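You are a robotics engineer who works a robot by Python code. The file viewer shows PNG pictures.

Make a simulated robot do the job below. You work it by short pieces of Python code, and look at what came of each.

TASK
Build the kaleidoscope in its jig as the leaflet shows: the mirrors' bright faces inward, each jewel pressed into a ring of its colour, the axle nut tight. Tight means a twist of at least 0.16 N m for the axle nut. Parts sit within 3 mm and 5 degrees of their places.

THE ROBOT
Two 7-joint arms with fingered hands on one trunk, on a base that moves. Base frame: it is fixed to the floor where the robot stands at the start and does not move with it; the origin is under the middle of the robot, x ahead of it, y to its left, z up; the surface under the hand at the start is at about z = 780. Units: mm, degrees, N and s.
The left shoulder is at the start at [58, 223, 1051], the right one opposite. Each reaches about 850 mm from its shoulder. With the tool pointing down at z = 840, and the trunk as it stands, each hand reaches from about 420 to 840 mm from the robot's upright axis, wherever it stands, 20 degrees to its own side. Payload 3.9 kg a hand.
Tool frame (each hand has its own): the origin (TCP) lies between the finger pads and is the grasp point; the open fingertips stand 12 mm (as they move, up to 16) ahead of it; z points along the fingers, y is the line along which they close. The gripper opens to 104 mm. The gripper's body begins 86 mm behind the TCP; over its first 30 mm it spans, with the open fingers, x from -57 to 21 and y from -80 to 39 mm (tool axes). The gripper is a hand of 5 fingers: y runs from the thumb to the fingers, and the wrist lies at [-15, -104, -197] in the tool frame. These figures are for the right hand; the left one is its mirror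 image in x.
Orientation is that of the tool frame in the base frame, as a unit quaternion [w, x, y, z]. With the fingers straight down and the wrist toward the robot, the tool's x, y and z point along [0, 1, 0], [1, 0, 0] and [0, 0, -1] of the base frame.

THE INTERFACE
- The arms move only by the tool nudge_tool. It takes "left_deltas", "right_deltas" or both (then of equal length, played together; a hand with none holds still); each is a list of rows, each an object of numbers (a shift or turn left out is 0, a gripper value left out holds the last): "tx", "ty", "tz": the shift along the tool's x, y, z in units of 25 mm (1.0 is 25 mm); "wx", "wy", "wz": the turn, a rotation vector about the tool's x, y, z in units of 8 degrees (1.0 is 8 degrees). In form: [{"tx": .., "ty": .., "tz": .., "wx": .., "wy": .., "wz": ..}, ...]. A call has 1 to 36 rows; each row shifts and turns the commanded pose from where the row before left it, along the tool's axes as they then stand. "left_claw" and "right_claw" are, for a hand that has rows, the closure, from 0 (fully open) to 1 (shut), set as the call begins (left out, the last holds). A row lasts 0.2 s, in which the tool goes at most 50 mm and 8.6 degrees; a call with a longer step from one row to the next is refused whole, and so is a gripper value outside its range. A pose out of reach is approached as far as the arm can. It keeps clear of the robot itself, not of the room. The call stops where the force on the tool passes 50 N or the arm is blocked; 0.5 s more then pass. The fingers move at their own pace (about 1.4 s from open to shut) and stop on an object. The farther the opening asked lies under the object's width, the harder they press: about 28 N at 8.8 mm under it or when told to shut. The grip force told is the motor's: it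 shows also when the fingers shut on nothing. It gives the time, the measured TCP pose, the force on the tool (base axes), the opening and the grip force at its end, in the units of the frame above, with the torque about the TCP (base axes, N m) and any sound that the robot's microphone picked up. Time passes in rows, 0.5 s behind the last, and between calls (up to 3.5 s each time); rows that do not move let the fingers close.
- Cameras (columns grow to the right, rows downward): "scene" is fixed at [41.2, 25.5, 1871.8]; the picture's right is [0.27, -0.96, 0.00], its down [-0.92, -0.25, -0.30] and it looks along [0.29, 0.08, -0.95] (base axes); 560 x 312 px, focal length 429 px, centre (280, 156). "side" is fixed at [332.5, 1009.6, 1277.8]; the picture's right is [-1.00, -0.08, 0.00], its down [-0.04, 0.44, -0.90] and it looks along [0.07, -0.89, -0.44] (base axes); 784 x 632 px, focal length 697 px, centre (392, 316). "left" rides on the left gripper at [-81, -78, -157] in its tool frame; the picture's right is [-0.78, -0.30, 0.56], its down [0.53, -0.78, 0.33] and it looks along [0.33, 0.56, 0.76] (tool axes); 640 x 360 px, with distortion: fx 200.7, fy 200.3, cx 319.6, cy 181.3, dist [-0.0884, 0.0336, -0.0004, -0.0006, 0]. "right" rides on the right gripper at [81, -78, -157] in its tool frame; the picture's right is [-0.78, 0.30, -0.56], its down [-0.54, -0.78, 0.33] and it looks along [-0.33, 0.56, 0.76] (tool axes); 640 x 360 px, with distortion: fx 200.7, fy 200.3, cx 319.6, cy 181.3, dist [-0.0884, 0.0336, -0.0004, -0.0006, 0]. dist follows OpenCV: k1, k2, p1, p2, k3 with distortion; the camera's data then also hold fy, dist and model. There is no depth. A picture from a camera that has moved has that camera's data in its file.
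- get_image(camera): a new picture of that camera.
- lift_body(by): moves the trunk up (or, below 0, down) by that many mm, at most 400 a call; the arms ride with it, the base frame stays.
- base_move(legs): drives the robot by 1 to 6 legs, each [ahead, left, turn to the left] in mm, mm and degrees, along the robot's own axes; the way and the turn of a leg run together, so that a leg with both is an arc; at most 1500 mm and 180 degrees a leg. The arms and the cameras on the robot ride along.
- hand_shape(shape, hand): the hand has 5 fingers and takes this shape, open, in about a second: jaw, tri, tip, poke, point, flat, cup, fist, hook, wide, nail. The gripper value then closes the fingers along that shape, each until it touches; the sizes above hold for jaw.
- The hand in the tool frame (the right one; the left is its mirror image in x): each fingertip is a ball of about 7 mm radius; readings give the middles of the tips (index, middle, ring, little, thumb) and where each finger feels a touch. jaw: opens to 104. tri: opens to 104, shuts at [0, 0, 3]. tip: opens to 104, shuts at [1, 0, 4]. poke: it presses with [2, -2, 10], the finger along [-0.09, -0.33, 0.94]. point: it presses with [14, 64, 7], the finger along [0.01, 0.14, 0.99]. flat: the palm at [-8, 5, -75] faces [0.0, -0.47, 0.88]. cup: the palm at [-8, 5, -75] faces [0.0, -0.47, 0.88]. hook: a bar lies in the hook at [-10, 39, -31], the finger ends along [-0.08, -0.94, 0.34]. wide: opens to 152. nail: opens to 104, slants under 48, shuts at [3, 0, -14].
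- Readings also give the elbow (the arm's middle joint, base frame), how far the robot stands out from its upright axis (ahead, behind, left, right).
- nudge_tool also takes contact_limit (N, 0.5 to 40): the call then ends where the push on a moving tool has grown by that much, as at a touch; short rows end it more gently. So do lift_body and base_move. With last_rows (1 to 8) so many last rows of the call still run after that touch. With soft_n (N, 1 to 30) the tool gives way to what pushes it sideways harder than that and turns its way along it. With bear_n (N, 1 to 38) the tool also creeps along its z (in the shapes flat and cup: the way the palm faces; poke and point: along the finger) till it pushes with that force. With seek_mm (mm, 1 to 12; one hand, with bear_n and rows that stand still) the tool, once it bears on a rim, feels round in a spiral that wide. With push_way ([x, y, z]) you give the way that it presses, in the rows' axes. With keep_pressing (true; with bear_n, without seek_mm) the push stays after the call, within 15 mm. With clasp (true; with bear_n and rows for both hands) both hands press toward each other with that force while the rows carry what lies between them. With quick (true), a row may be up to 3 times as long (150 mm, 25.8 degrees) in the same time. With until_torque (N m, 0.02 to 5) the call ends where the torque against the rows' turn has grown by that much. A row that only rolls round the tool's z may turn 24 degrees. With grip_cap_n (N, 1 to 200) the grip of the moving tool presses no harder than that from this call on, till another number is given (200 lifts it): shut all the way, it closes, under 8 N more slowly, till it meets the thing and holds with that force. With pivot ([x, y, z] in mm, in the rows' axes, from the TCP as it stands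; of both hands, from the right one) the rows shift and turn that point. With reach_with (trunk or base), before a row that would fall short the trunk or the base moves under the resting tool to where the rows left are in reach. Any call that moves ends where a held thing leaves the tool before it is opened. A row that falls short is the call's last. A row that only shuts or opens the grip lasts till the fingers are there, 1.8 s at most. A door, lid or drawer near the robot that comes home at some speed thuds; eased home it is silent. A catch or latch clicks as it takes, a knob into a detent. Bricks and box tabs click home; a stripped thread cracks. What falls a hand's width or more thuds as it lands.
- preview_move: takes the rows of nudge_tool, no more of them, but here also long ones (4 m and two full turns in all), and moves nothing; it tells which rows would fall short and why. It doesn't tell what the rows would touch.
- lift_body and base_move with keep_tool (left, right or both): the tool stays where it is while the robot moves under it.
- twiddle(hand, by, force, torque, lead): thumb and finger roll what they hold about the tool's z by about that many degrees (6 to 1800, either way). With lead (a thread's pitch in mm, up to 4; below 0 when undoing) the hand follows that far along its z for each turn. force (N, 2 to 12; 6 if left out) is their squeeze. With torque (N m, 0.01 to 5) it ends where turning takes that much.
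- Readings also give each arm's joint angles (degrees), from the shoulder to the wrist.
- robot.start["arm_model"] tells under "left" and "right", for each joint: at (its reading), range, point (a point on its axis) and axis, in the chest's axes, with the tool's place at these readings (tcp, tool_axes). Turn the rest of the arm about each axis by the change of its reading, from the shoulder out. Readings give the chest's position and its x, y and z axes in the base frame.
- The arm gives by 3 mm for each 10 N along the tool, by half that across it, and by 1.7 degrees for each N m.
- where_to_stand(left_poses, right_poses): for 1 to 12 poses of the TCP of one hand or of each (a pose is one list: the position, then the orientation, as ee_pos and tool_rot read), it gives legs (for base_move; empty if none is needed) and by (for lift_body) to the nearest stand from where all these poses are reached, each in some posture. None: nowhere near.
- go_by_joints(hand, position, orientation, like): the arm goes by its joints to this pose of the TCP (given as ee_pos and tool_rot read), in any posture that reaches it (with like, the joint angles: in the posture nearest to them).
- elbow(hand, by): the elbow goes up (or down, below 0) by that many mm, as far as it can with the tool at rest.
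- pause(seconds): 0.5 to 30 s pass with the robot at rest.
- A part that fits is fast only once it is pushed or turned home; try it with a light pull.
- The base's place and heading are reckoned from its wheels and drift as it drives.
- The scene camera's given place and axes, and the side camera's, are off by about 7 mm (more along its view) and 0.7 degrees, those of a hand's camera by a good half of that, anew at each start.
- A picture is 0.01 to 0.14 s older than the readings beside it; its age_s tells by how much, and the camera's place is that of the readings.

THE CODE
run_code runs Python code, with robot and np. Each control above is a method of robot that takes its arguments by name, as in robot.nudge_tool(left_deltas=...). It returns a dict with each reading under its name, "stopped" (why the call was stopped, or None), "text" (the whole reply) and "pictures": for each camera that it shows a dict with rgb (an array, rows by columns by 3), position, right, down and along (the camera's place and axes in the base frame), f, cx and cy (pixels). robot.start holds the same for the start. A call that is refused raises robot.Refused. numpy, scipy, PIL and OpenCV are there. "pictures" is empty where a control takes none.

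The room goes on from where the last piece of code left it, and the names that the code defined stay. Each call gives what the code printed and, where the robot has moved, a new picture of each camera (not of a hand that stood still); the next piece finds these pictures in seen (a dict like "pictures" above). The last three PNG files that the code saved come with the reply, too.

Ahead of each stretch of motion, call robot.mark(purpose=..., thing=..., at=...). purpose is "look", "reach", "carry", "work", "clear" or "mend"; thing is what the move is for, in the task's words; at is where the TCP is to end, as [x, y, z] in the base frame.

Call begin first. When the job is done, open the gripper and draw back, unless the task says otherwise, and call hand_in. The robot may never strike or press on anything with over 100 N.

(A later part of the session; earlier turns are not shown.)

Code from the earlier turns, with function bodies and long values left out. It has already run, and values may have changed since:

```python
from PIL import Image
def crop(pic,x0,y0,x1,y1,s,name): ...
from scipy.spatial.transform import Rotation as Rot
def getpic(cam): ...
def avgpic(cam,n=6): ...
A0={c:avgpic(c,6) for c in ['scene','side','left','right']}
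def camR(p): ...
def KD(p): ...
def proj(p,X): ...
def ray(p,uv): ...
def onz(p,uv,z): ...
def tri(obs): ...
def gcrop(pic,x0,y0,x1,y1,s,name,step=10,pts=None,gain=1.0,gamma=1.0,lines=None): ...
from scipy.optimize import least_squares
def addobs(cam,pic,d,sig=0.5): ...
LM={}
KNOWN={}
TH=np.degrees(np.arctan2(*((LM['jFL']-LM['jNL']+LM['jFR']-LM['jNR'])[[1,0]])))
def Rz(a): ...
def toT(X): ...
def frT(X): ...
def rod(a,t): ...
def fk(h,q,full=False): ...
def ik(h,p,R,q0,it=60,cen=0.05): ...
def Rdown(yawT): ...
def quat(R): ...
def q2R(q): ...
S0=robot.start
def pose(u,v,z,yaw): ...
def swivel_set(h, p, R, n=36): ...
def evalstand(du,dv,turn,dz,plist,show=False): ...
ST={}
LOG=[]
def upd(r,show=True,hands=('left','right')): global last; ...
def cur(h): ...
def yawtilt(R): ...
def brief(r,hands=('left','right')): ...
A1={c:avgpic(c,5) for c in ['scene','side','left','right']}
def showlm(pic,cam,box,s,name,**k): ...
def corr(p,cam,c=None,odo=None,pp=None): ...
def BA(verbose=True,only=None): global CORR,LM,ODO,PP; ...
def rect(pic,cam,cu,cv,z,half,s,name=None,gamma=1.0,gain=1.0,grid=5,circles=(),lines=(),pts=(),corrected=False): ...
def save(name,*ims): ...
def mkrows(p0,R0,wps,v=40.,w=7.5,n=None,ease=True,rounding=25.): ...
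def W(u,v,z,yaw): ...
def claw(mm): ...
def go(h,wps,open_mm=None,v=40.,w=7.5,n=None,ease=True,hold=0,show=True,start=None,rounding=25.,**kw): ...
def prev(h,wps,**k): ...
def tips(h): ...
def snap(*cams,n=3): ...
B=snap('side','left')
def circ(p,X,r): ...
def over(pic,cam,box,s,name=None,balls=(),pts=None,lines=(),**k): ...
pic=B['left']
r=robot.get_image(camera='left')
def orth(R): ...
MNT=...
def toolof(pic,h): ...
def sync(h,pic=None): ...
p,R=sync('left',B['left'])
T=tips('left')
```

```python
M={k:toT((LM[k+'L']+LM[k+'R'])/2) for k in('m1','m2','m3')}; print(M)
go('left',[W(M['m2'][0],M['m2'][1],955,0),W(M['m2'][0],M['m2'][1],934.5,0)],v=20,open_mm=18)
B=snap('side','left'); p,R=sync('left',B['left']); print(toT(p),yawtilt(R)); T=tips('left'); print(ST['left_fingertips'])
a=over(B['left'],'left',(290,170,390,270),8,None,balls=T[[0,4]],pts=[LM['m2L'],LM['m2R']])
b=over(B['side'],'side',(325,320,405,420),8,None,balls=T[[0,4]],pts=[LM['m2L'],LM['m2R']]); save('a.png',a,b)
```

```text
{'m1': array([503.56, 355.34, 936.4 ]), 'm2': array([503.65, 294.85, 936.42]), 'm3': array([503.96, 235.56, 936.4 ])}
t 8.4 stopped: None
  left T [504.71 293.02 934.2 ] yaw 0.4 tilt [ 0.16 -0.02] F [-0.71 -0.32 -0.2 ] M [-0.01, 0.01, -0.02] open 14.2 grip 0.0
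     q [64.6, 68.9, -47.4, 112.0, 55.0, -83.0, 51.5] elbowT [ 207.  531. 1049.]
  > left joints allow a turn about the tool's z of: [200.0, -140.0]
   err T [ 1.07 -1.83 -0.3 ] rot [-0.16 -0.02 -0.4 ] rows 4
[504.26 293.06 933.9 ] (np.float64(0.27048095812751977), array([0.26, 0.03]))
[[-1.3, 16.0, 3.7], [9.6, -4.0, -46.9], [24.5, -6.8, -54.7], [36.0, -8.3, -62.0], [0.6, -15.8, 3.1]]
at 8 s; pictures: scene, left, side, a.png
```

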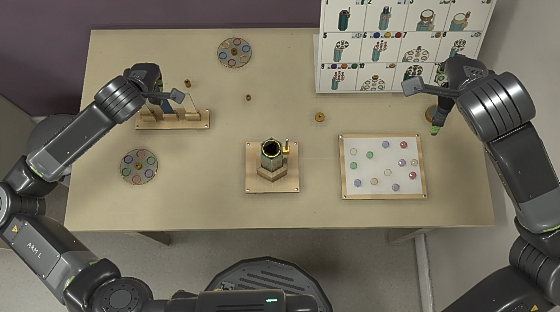

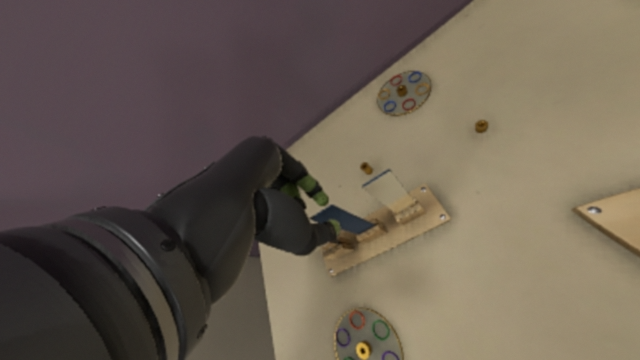

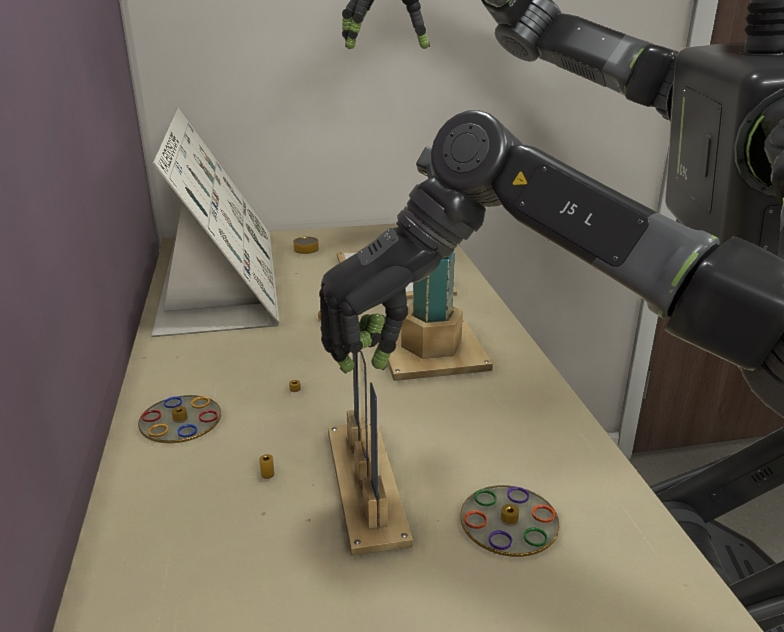

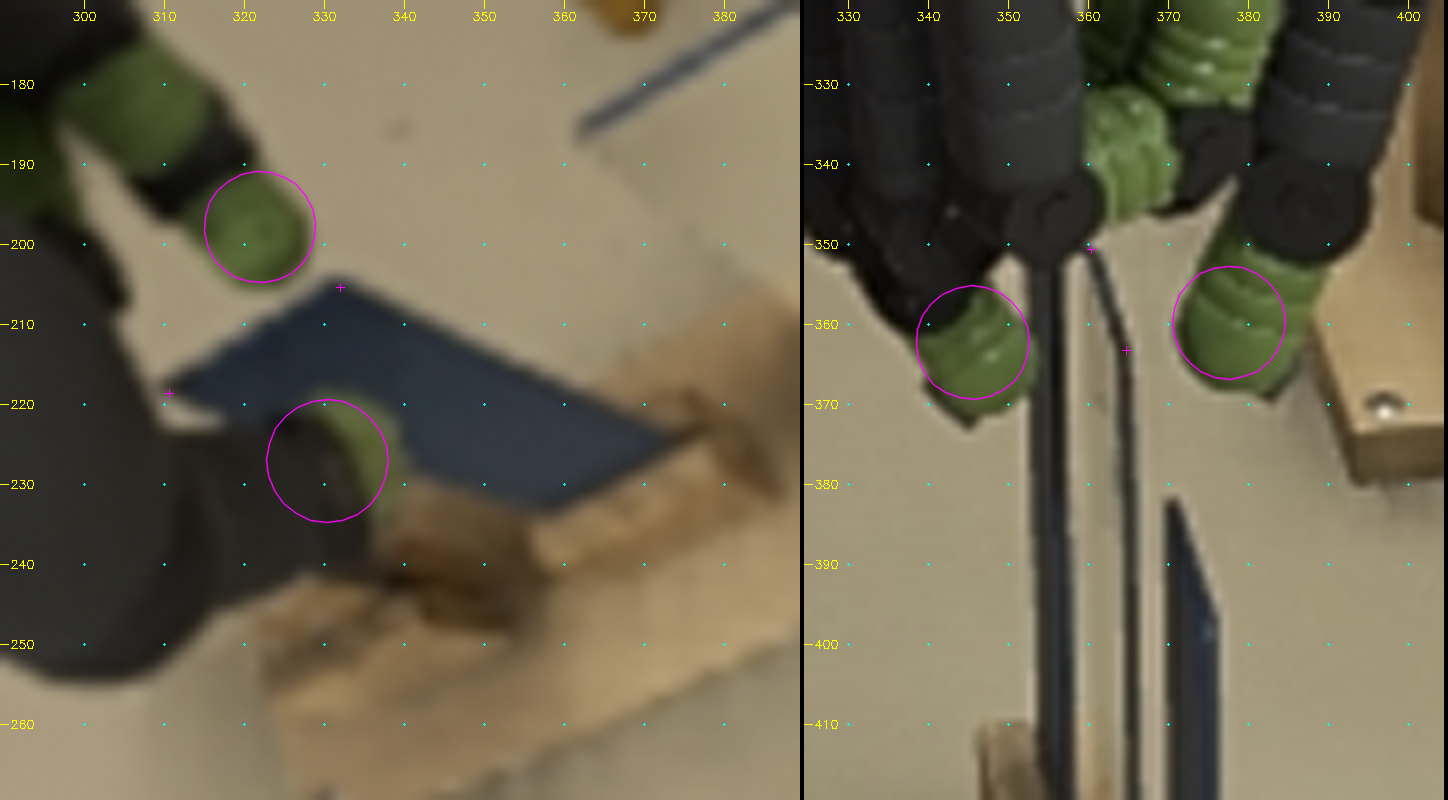

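```python
go('left',[W(503.7,294.8,934.2,0)],n=1,open_mm=0,hold=4,grip_cap_n=10)
B=snap('side','left'); p,R=sync('left',B['left']); print(toT(p),yawtilt(R)); T=tips('left'); print(ST['left_fingertips'])
a=over(B['left'],'left',(290,170,390,270),8,None,balls=T[[0,4]],pts=[LM['m2L'],LM['m2R']])
b=over(B['side'],'side',(325,320,405,470),6,None,balls=T[[0,4]],pts=[LM['m2L'],LM['m2R']]); save('a.png',a,b)
```

```text
t 9.9 stopped: None
  left T [504.89 298.16 933.5 ] yaw 0.1 tilt [0. 0.] F [-0.79  0.53 -0.6 ] M [0.04, -0.02, 0.03] open 0.0 grip 10.4
     q [64.6, 69.2, -47.3, 111.6, 55.7, -82.8, 50.8] elbowT [ 208.  533. 1051.]
  > left_mean force: [-0.03, 0.2, 0.61]
  > left_touch: [[-3.4, 1.0, 5.7], -, -, -, [-0.6, -0.7, 3.4]]
  > right_mean force: [-0.06, -0.27, -0.23]
  > left joints allow a turn about the tool's z of: [190.0, -140.0]
   err T [ 1.19  3.36 -0.7 ] rot [-0.   -0.   -0.07] rows 5
[503.87 296.14 935.32] (np.float64(0.008944241689916387), array([-0.02,  0.04]))
[[-2.5, 5.0, 4.5], [8.9, -3.6, -53.2], [24.5, -7.0, -61.3], [36.3, -6.8, -67.0], [-1.3, -6.2, 3.9]]
at 10 s; pictures: scene, left, side, a.png
```

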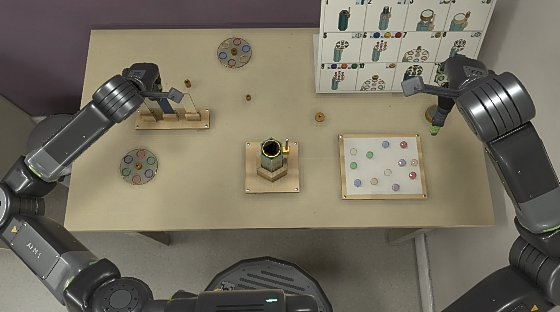

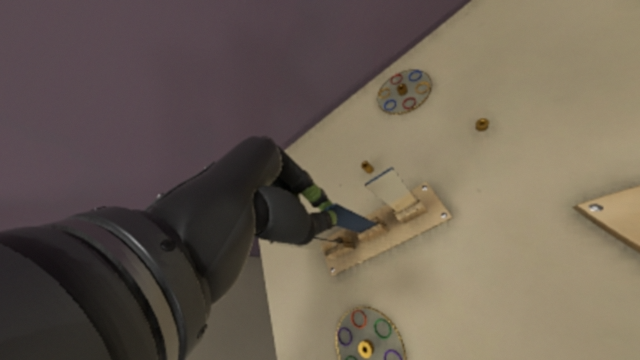

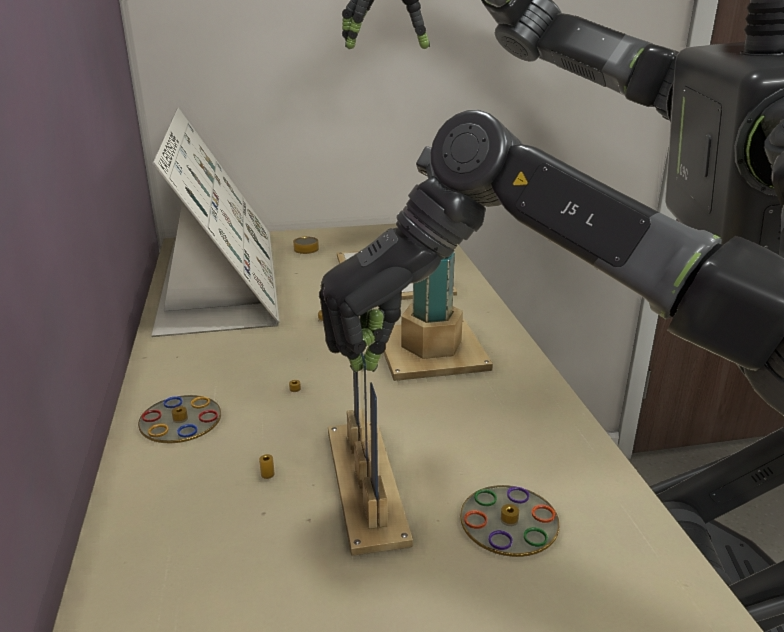

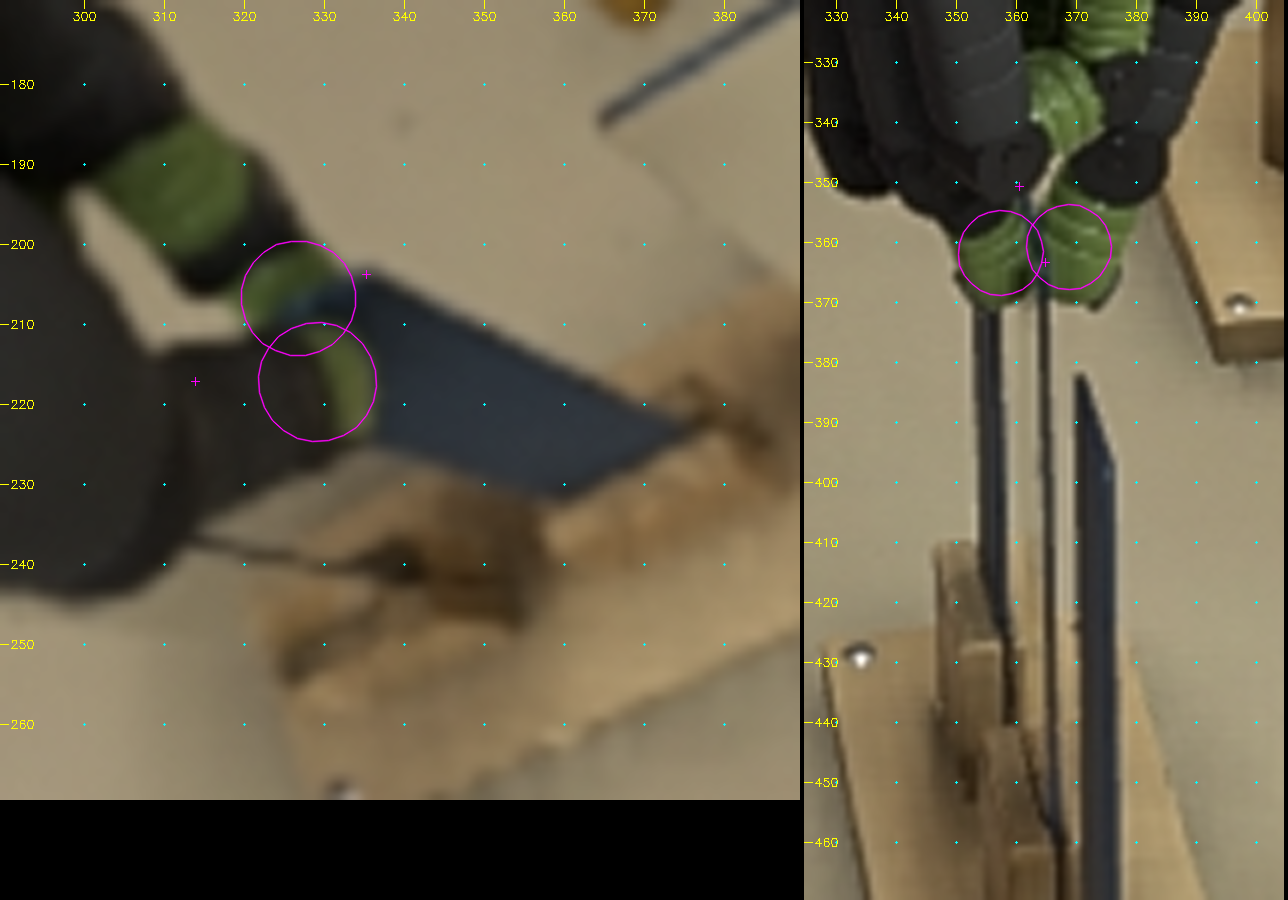

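```python
for l in LOG: print(l['t'],l['right_ee_pos'],l['right_tool_rot'],l['chest position'],l['left_ee_pos'],l['robot x, y, heading'])
print(toolof(getpic('right'),'right')[0], toolof(getpic('left'),'left')[0], toolof(seen['left'],'left')[0])
def fkw(h,l):
    p,R=fk(h,l[h+'_joint angles']); cR=np.array(l['chest axes']).T; return cR@p+l['chest position']
for l in LOG: print(fkw('left',l)-l['left_ee_pos'], fkw('right',l)-l['right_ee_pos'])
```

```text
0.0 [528.4, -212.4, 1124.3] [-0.001, 0.707, 0.708, 0.0] [21.3, 0.5, 1056.4] [496.8, 326.0, 1126.5] [-1.1, 1.5, -0.1]
1.8 [432.1, -168.0, 1124.3] [-0.002, 0.707, 0.708, 0.0] [-78.6, 44.4, 1057.1] [399.4, 370.4, 1125.8] [-97.5, 43.9, -0.1]
3.1 [430.5, -168.4, 1171.9] [0.0, 0.707, 0.707, -0.003] [-98.7, 44.3, 1111.1] [397.6, 370.5, 1175.9] [-97.5, 43.9, -0.1]
4.0 [430.9, -168.7, 1174.5] [0.0, 0.707, 0.707, -0.002] [-98.6, 45.3, 1111.9] [397.4, 370.2, 1176.6] [-97.4, 43.9, -0.1]
7.1 [431.0, -168.2, 1174.5] [0.0, 0.707, 0.707, -0.002] [-97.1, 44.9, 1109.7] [412.3, 416.4, 977.8] [-97.4, 43.9, -0.1]
8.4 [431.0, -168.2, 1174.5] [0.0, 0.707, 0.707, -0.002] [-97.1, 44.9, 1109.7] [408.4, 416.9, 934.2] [-97.4, 43.9, -0.1]
9.9 [431.0, -168.2, 1174.5] [0.0, 0.707, 0.707, -0.002] [-97.2, 45.0, 1109.7] [407.2, 421.9, 933.5] [-97.4, 43.9, -0.1]
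[ 430.97 -168.84 1175.41] [406.75 419.68 935.32] [406.75 419.68 935.32]
[-1.28 -0.38  1.76] [-0.52 -0.59  1.78]
[-3.63 -0.58  3.04] [-3.26 -1.05  1.89]
[-1.16 -0.35 -0.17] [-1.42 -1.35  1.37]
[-1.75  0.18  1.61] [-2.25  0.6   1.31]
[-1.71 -0.5   1.45] [-1.18  0.19  1.6 ]
[-1.49  0.62  1.55] [-1.18  0.19  1.6 ]
[-1.12 -1.75  2.18] [-1.28  0.29  1.6 ]
at 10 s; pictures: none, as the robot has not moved
```

```python
CMD={'left':W(503.2,297.1,932.8,0),'right':cur('right')}
def rowsfor(h,segs,start=None):
    """segs: list of (wps, dict(v=,w=,n=,ease=)) played one after the other"""
    p,R=start or CMD[h]; rows=[]
    for wps,k in segs:
        r_,poses=mkrows(p,R,wps,**k); rows+=r_; p,R=poses[-1]
    return rows,(p,R)
def run(h,segs,open_mm=None,hold=0,show=True,preview=False,**kw):
    rows,end=rowsfor(h,segs); rows+=[{} for _ in range(hold)]
    if preview:
        print(len(rows),robot.preview_move(**{h+'_deltas':rows})['text'].split('\n')[0]); return
    if open_mm is not None: kw[h+'_claw']=claw(open_mm)
    r=robot.nudge_tool(**{h+'_deltas':rows},**kw); upd(r,show,(h,))
    p,R=cur(h)
    if show: print('   err T',toT(p-end[0]),'rot',np.degrees(Rot.from_matrix(end[1].T@R).as_rotvec()),'rows',len(rows))
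    CMD[h]=end if (r['stopped'] is None and 'bear_n' not in kw and 'soft_n' not in kw) else (p,R)
    return r
def cT(h): return toT(CMD[h][0])
TC=(toT((LM['jFL']+LM['jFR']+LM['jNL']+LM['jNR'])/4)+toT(LM['axb'])+[0,35,0])/2; print(TC)
def slot(a,r=9.0): return TC[:2]+r*np.array([np.cos(np.radians(a)),np.sin(np.radians(a))])
sC=slot(150); print(sC)
c=cT('left'); tgt=(sC[0]+0.5,sC[1]+1.5,1102)
robot.mark(purpose='carry',thing='mirror',at=list(frT([tgt[0],tgt[1],945])))
segs=[([W(c[0],c[1],c[2]+8,0)],dict(n=1)),([W(c[0],c[1],c[2]+22,0)],dict(n=1)),([W(c[0],c[1],c[2]+42,0)],dict(n=1)),
      ([W(c[0]-8,c[1],c[2]+75,0),W(425,190,1100,-15),W(*tgt,-30)],dict(v=34,rounding=50))]
run('left',segs,preview=True)
run('left',segs)
B=snap('side','left','scene','right'); print(ST['left_fingertips'])
```

```text
[364.24  26.09 861.58]
[356.44  30.59]
16 every row is in reach
t 14.1 stopped: None
  left T [ 358.57   31.92 1102.7 ] yaw -29.8 tilt [ 0.09 -0.21] F [-0.35  0.62  0.2 ] M [0.0, -0.03, 0.02] open 0.0 grip 10.1
     q [108.8, 35.2, -65.0, 115.9, 79.4, -99.2, 63.5] elbowT [ 318.  368. 1174.]
  > left_touch: [[-1.8, 0.8, 3.8], -, -, -, [-1.7, -1.0, 4.0]]
  > left joints allow a turn about the tool's z of: [170.0, -150.0]
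   err T [ 1.62 -0.17  0.7 ] rot [-0.18 -0.14 -0.17] rows 16
[[-2.5, 5.0, 4.5], [9.9, -2.8, -58.6], [24.6, -4.5, -66.0], [37.1, -5.2, -70.7], [-1.3, -6.2, 3.9]]
at 14 s; pictures: scene, left, side
```

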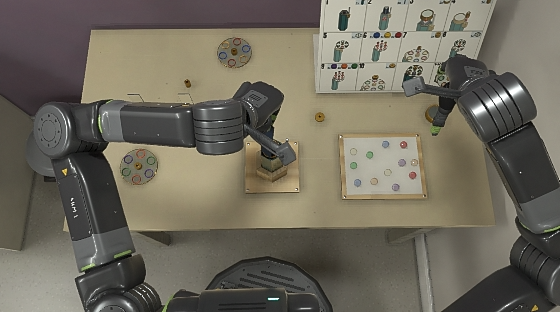

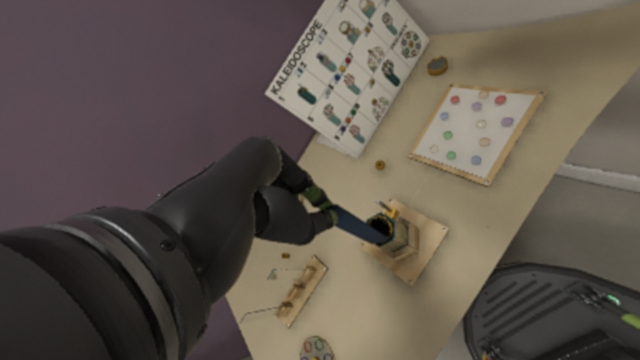

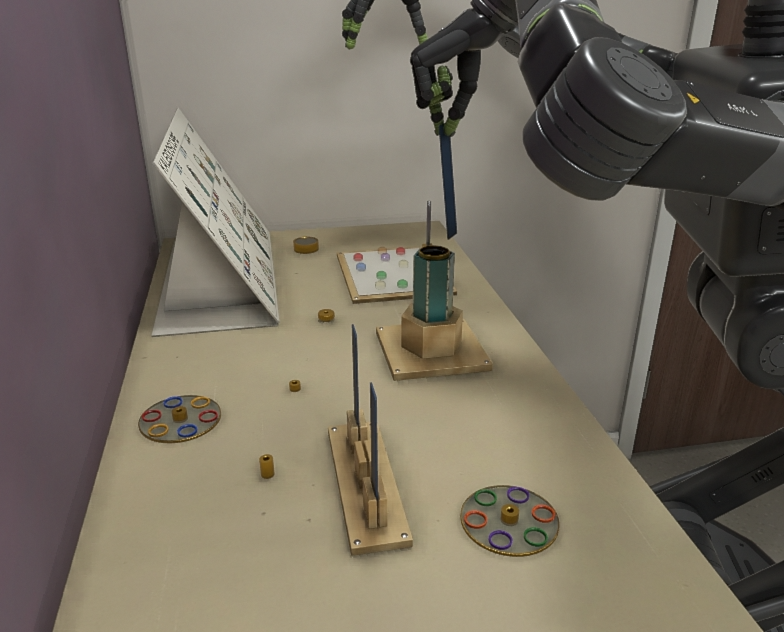

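```python
p,R=toolof(B['left'],'left'); print(toT(p),yawtilt(R))
a=gcrop(B['left'],310,180,430,280,10,None,gamma=.6); save('a.png',a)
b=gcrop(B['side'],405,105,485,275,8,None,gamma=.7); c=gcrop(B['side'],410,215,470,270,14,None,gamma=.7,step=5); save('b.png',b,c)
save('c.png',gcrop(B['right'],0,120,120,260,7,None,gamma=.7),gcrop(B['scene'],245,130,300,190,12,None,gamma=.7))
```

```text
[ 356.63   30.62 1103.  ] (np.float64(-29.863171837971308), array([-0.05, -0.2 ]))
at 14 s; pictures: a.png, b.png, c.png
```

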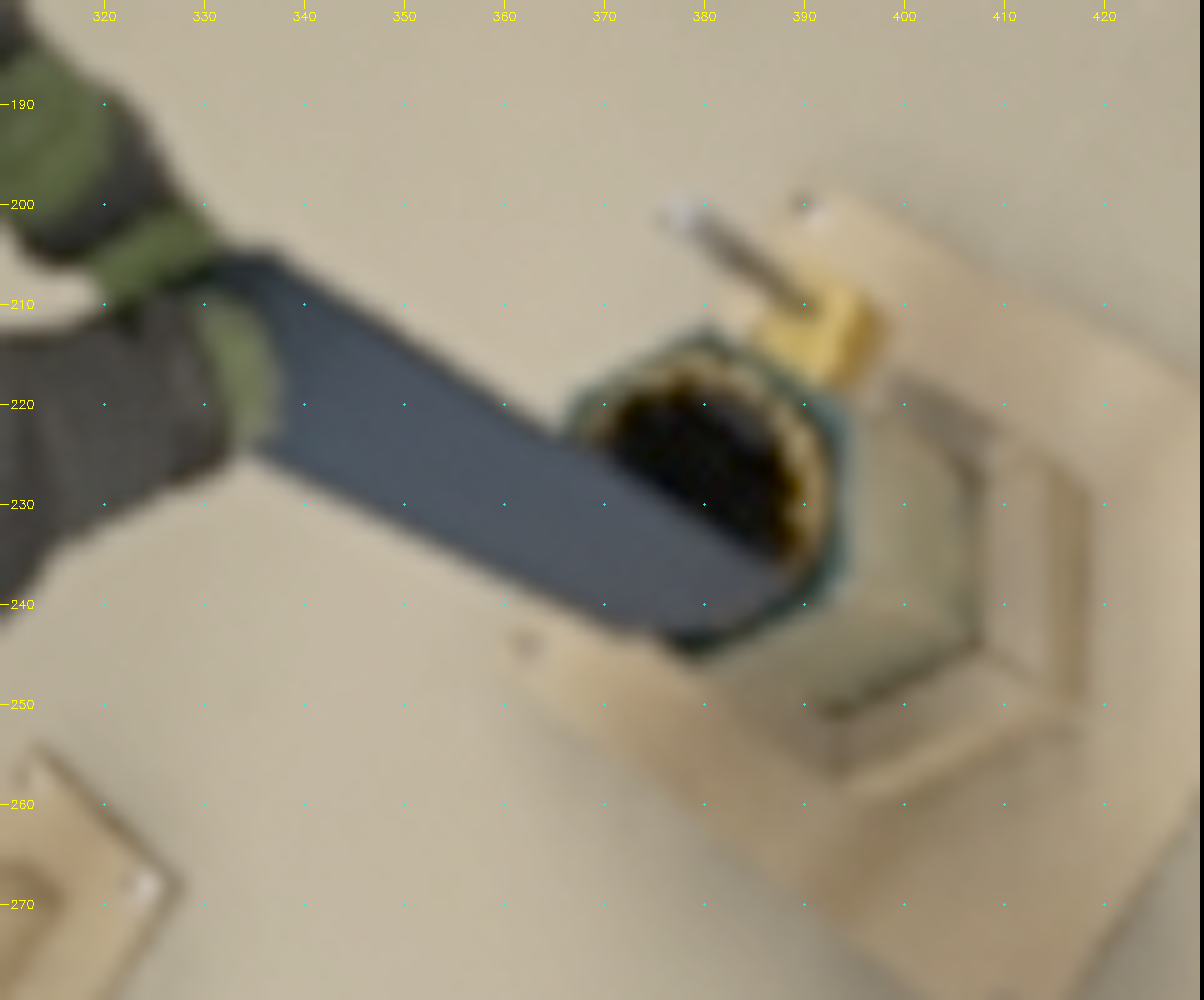

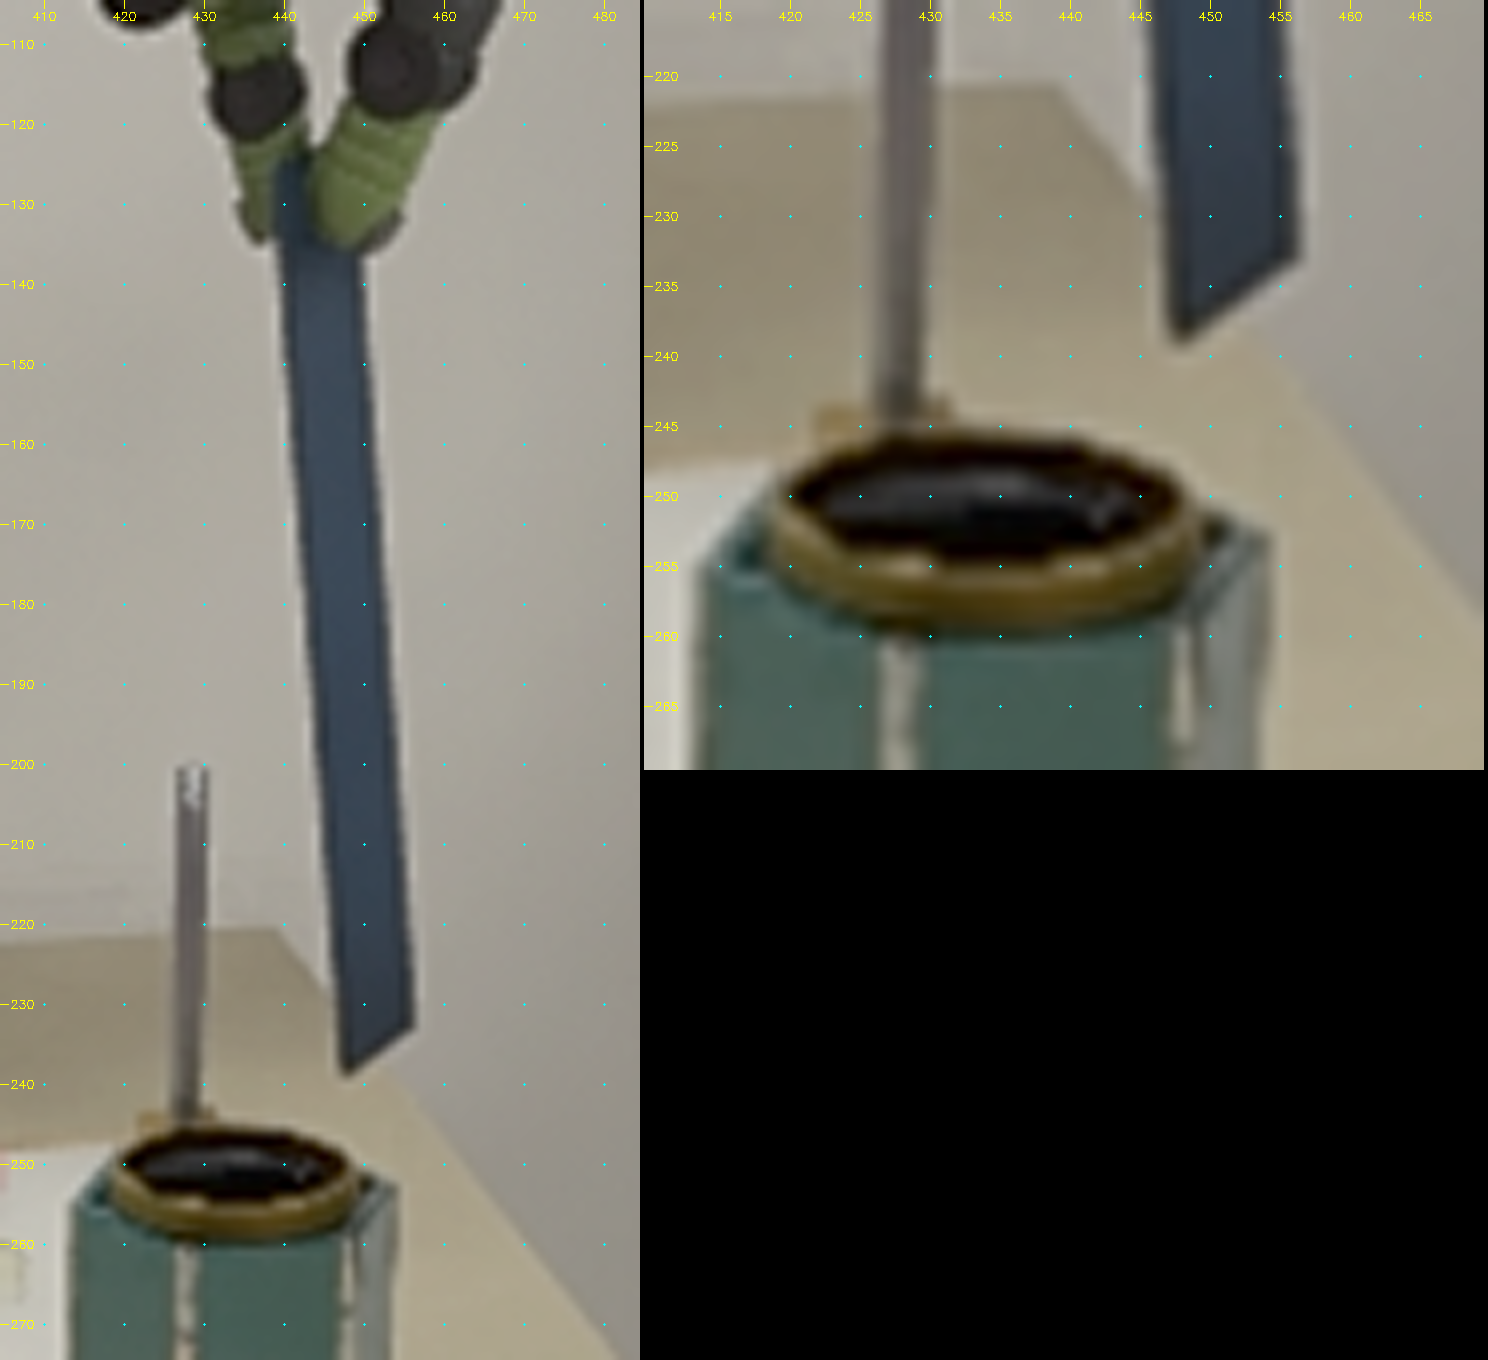

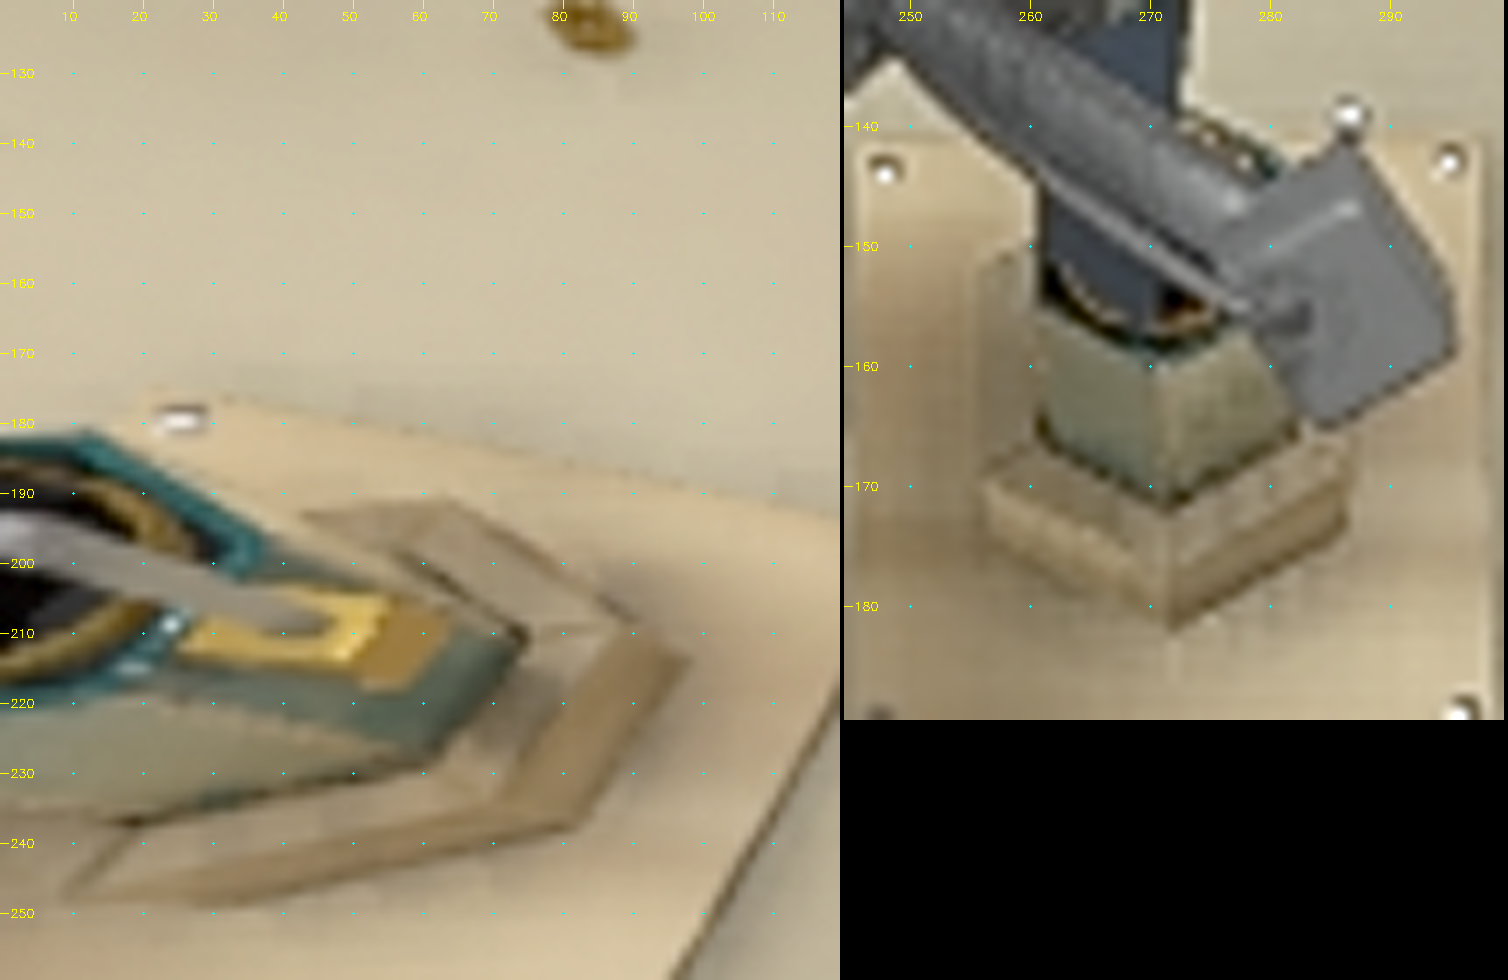

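```python
from scipy.ndimage import map_coordinates, gaussian_filter1d
from scipy.spatial import ConvexHull
def edge_at(im,q,nrm,rng=2.5,tang=1.0,sign=0):
    """subpixel edge along the normal at q; returns offset and strength"""
    s=np.arange(-rng-2,rng+2.01,0.1); t=np.array([-nrm[1],nrm[0]]); prof=0
    for a in(-tang,0,tang):
        xy=q[None]+s[:,None]*nrm+a*t
        prof=prof+np.stack([map_coordinates(im[...,c],[xy[:,1],xy[:,0]],order=1,mode='nearest') for c in range(3)],1)/3
    d=gaussian_filter1d(prof,6,axis=0,order=1)*10; g=np.linalg.norm(d,axis=1)
    if sign: g=g*(np.sign(d.sum(1))==sign)
    m=np.abs(s)<=rng; i=np.argmax(g*m)
    if abs(s[i])>=rng-0.05: return None,0
    return s[i],g[i]
def boxc(Wd,L,Tk): return np.array([[x,y,z] for x in(-Wd/2,Wd/2) for y in(-Tk/2,Tk/2) for z in(0,L)])  # x width, y normal, z up from bottom
def mpose(x): return frT(x[:3]),Rz(TH)@Rot.from_euler('ZXY',[x[3]-90,x[4],x[5]],degrees=True).as_matrix()   # x[3]: table azimuth of the normal
def mcorners(x,dim): 
    p,R=mpose(x); return p+boxc(*dim)@R.T
def fit_mirror(x0,views,dim=(26,148,2),free_dim=False,prior=None,iters=4,rng=2.5,show=True,minstr=8):
    x=np.array(x0,float); dim=np.array(dim,float); d0=dim.copy()
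    for it in range(iters):
        E=[]
        for vi,(p,im,ok) in enumerate(views):
            C=mcorners(x,dim); uv=proj(p,C); hv=list(ConvexHull(uv).vertices); cen=uv.mean(0)
            for a,b in zip(hv,hv[1:]+hv[:1]):
                Ln=np.linalg.norm(uv[a]-uv[b])
                if Ln<5: continue
                for t in np.linspace(0,1,int(Ln/1.5)+1):
                    if min(t,1-t)*Ln<2: continue
                    X=C[a]*(1-t)+C[b]*t; q=proj(p,X)[0]; d=proj(p,X+(C[b]-C[a])*.01)[0]-q; d/=np.linalg.norm(d); n=np.array([d[1],-d[0]])
                    if n@(q-cen)<0: n=-n
                    if not ok(q,X): continue
                    o,g=edge_at(im,q,n,rng if it<2 else 1.5)
                    if o is not None and g>minstr: E.append((vi,a,b,t,q+o*n,n))
        def res(y):
            dd=y[6:9] if free_dim else dim; C=mcorners(y[:6],dd); r=[]
            for vi,(p,im,ok) in enumerate(views):
                e=[q for q in E if q[0]==vi]
                if not e: continue
                X=np.array([C[a]*(1-t)+C[b]*t for _,a,b,t,_,_ in e]); r.append(np.sum((proj(p,X)-np.array([q[4] for q in e]))*np.array([q[5] for q in e]),1)/0.3)
            if free_dim: r.append((y[6:9]-d0)/np.array([1,3,.3]))
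            if prior is not None: r.append(np.atleast_1d(prior(y[:6],dd)))
            return np.concatenate(r)
        s=least_squares(res,np.r_[x,dim] if free_dim else x,loss='soft_l1'); x=s.x[:6]
        if free_dim: dim=s.x[6:9]
    sd=np.sqrt(np.diag(np.linalg.pinv(s.jac.T@s.jac)))
    if show: print('mirror',x,'dim',dim,'sd',sd,'n',[sum(q[0]==i for q in E) for i in range(len(views))],'rms px',np.sqrt(np.mean(s.fun**2))*.3)
    return x,dim,E
def mlines(x,dim):
    C=mcorners(x,dim); return [np.linspace(C[a],C[b],8) for a in range(8) for b in range(a+1,8) if bin(a^b).count('1')==1]
pc=corr(B['left'],'left')
over(B['left'],'left',(350,60,560,300),6,'a.png',pts=list(LM.values()))
print(toT(tri([(corr(B['side'],'side'),(447.8,239.2)),(pc,(376,243.5))])[0]),toT(tri([(corr(B['side'],'side'),(456.5,233)),(pc,(389.5,237.5))])[0]))
```

```text
[348.26  44.2  957.79] [333.57  26.   959.84]
at 14 s; pictures: a.png
```

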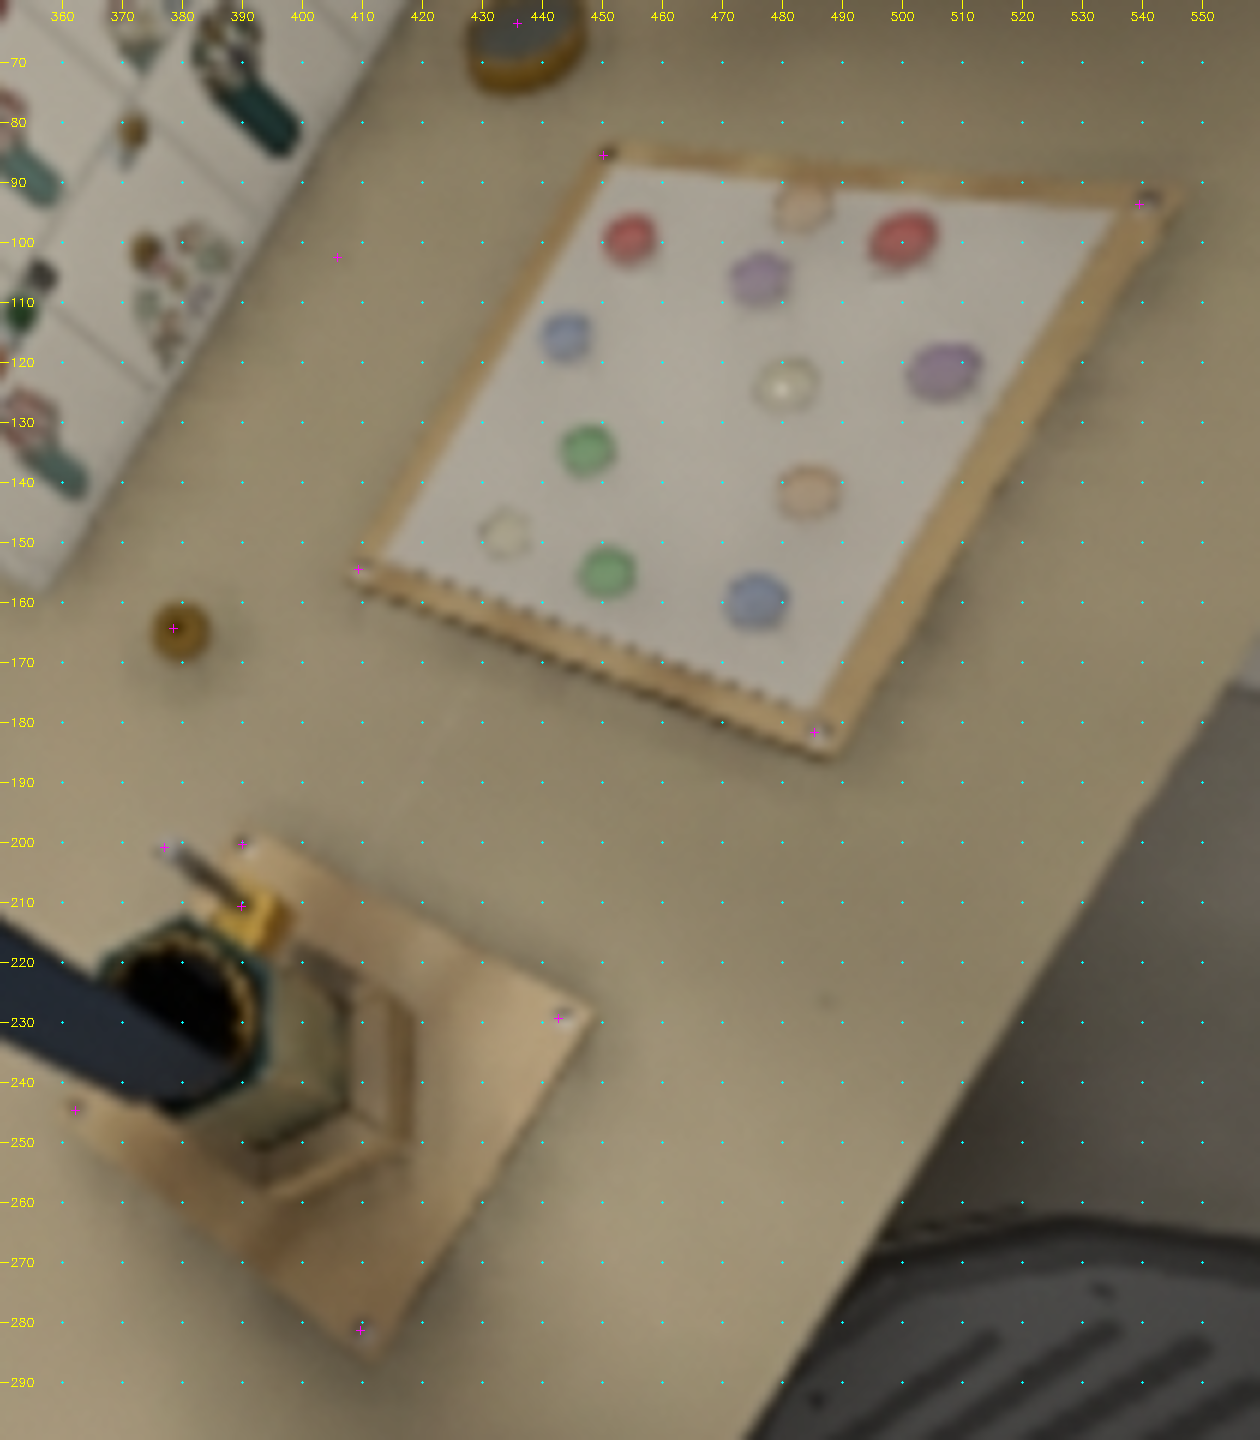

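```python
PPS=np.array([.7,.7,.7,.1,.1,.1])
addobs('left',B['left'],dict(axle=(377.5,200.8),axb=(390,210.6),jFR=(390.3,200.6),jNR=(443.7,229),jNL=(410,281.2),jFL=(362.2,244.2),nut=(379.2,164.2),tFL=(409.8,154.6),tNL=(486.2,181.7),tFR=(450.8,85.3),tNR=(540.7,93),cap=(436.6,63.6)),0.5)
BA(only=['axle','axb','m1L','m1R','m3L','m3R','jFL','jFR','jNL','jNR','cap'])
TC=(toT((LM['jFL']+LM['jFR']+LM['jNL']+LM['jNR'])/4)+toT(LM['axb'])+[0,35,0])/2; print(TC)
def fit_circle(views,x0,pol,iters=3,rng=1.5,fixz=False,show=True):
    """views: (p,im,angles deg in table axes); x=(u,v,z,r)"""
    x=np.array(x0,float)
    P3=lambda y,a:frT(np.c_[y[0]+y[3]*np.cos(a),y[1]+y[3]*np.sin(a),np.full(len(a),y[2])])
    for it in range(iters):
        E=[]
        for p,im,ang in views:
            a=np.radians(np.array(ang,float)); q=proj(p,P3(x,a)); d=proj(p,P3(x,a+.01))-q; d/=np.linalg.norm(d,axis=1)[:,None]; n=np.c_[d[:,1],-d[:,0]]
            cen=proj(p,frT(x[:3]))[0]; n*=np.sign(np.sum(n*(q-cen),1))[:,None]; e=[]
            for i in range(len(a)):
                o,g=edge_at(im,q[i],n[i],rng,0.5,pol)
                if o is not None and g>4: e.append((a[i],*(q[i]+o*n[i]),*n[i]))
            E.append(np.array(e))
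        def res(y): return np.concatenate([np.sum((proj(v[0],P3(y,e[:,0]))-e[:,1:3])*e[:,3:5],1)/.3 for v,e in zip(views,E) if len(e)]+([[(y[2]-x0[2])*100]] if fixz else []))
        s=least_squares(res,x,loss='soft_l1'); x=s.x
    if show: print('circle',x,[len(e) for e in E],'rms',np.sqrt(np.mean(s.fun**2))*.3)
    return x
ims=[]
for pic,cam in[(A1['left'],'left'),(B['left'],'left'),(A1['scene'],'scene'),(A1['side'],'side')]:
    ims.append(rect(pic,cam,TC[0],TC[1]-3,935,30,10,gamma=.6,circles=[(TC[0],TC[1],17.5),(TC[0],TC[1],21)]))
Image.fromarray(np.vstack([np.hstack(ims[:2]),np.hstack(ims[2:])])).save('a.png')
ps,pl=corr(B['side'],'side'),corr(B['left'],'left')
views=[(ps,B['side']['f32'],lambda q,X:q[1]>138),(pl,B['left']['f32'],lambda q,X:q[0]>338 and not(362<q[0]<376 and q[1]>238))]
x,dim,E=fit_mirror([341,35,959,-30,-6,0],views,free_dim=True,rng=3.5,iters=6)
save('b.png',over(B['side'],'side',(415,110,475,265),6,None,lines=mlines(x,dim),gamma=.7),over(B['left'],'left',(310,190,400,260),10,None,lines=mlines(x,dim),gamma=.6))
```

```text
scene [ 0.51  0.18  3.09 -0.06  0.48  0.47] [2.56 2.41 2.66 0.13 0.13 0.13]
side [ 1.47  0.06 -1.55 -0.19  0.29 -0.06] [2.02 1.35 2.37 0.1  0.14 0.13]
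left [-2.13  5.12 -0.47 -0.42 -0.15  0.07] [0.93 0.96 1.06 0.13 0.14 0.13]
right [ 1.19  1.59 -5.18  0.3  -0.24 -0.04] [1.68 1.58 1.6  0.17 0.18 0.14]
odo [ 0.72  0.49 -0.04]
axle [364.37  -8.95 995.32] [0.93 1.02 0.99]
axb [364.41  -8.92 931.22] [0.93 1.01 0.99]
m1L [503.31 368.38 936.41] [0.65 0.9  0.65]
m1R [503.69 342.22 936.31] [0.64 0.95 0.65]
m3L [503.87 249.14 936.38] [0.61 0.79 0.65]
m3R [503.9  221.99 936.35] [0.62 0.79 0.65]
jFL [426.65  88.83 791.51] [0.87 0.99 1.04]
jFR [426.76 -36.2  791.58] [1.09 1.17 1.06]
jNL [300.67  88.61 791.59] [0.99 1.09 1.05]
jNR [301.05 -36.61 791.57] [1.15 1.23 1.06]
cap [ 509.39 -419.8   798.78] [2.05 2.2  1.86]
cost 38.574726892847444 [('left', 't1', array([-1.1, -0.3]))]
[364.1   26.12 861.39]
mirror [343.15  38.38 960.77 -39.24  -6.76  -0.66] dim [ 25.6  148.     2.78] sd [0.09 0.15 0.43 0.52 0.06 0.11 0.76 3.   0.56] n [131, 65] rms px 0.1909664977079625
at 14 s; pictures: a.png, b.png
```

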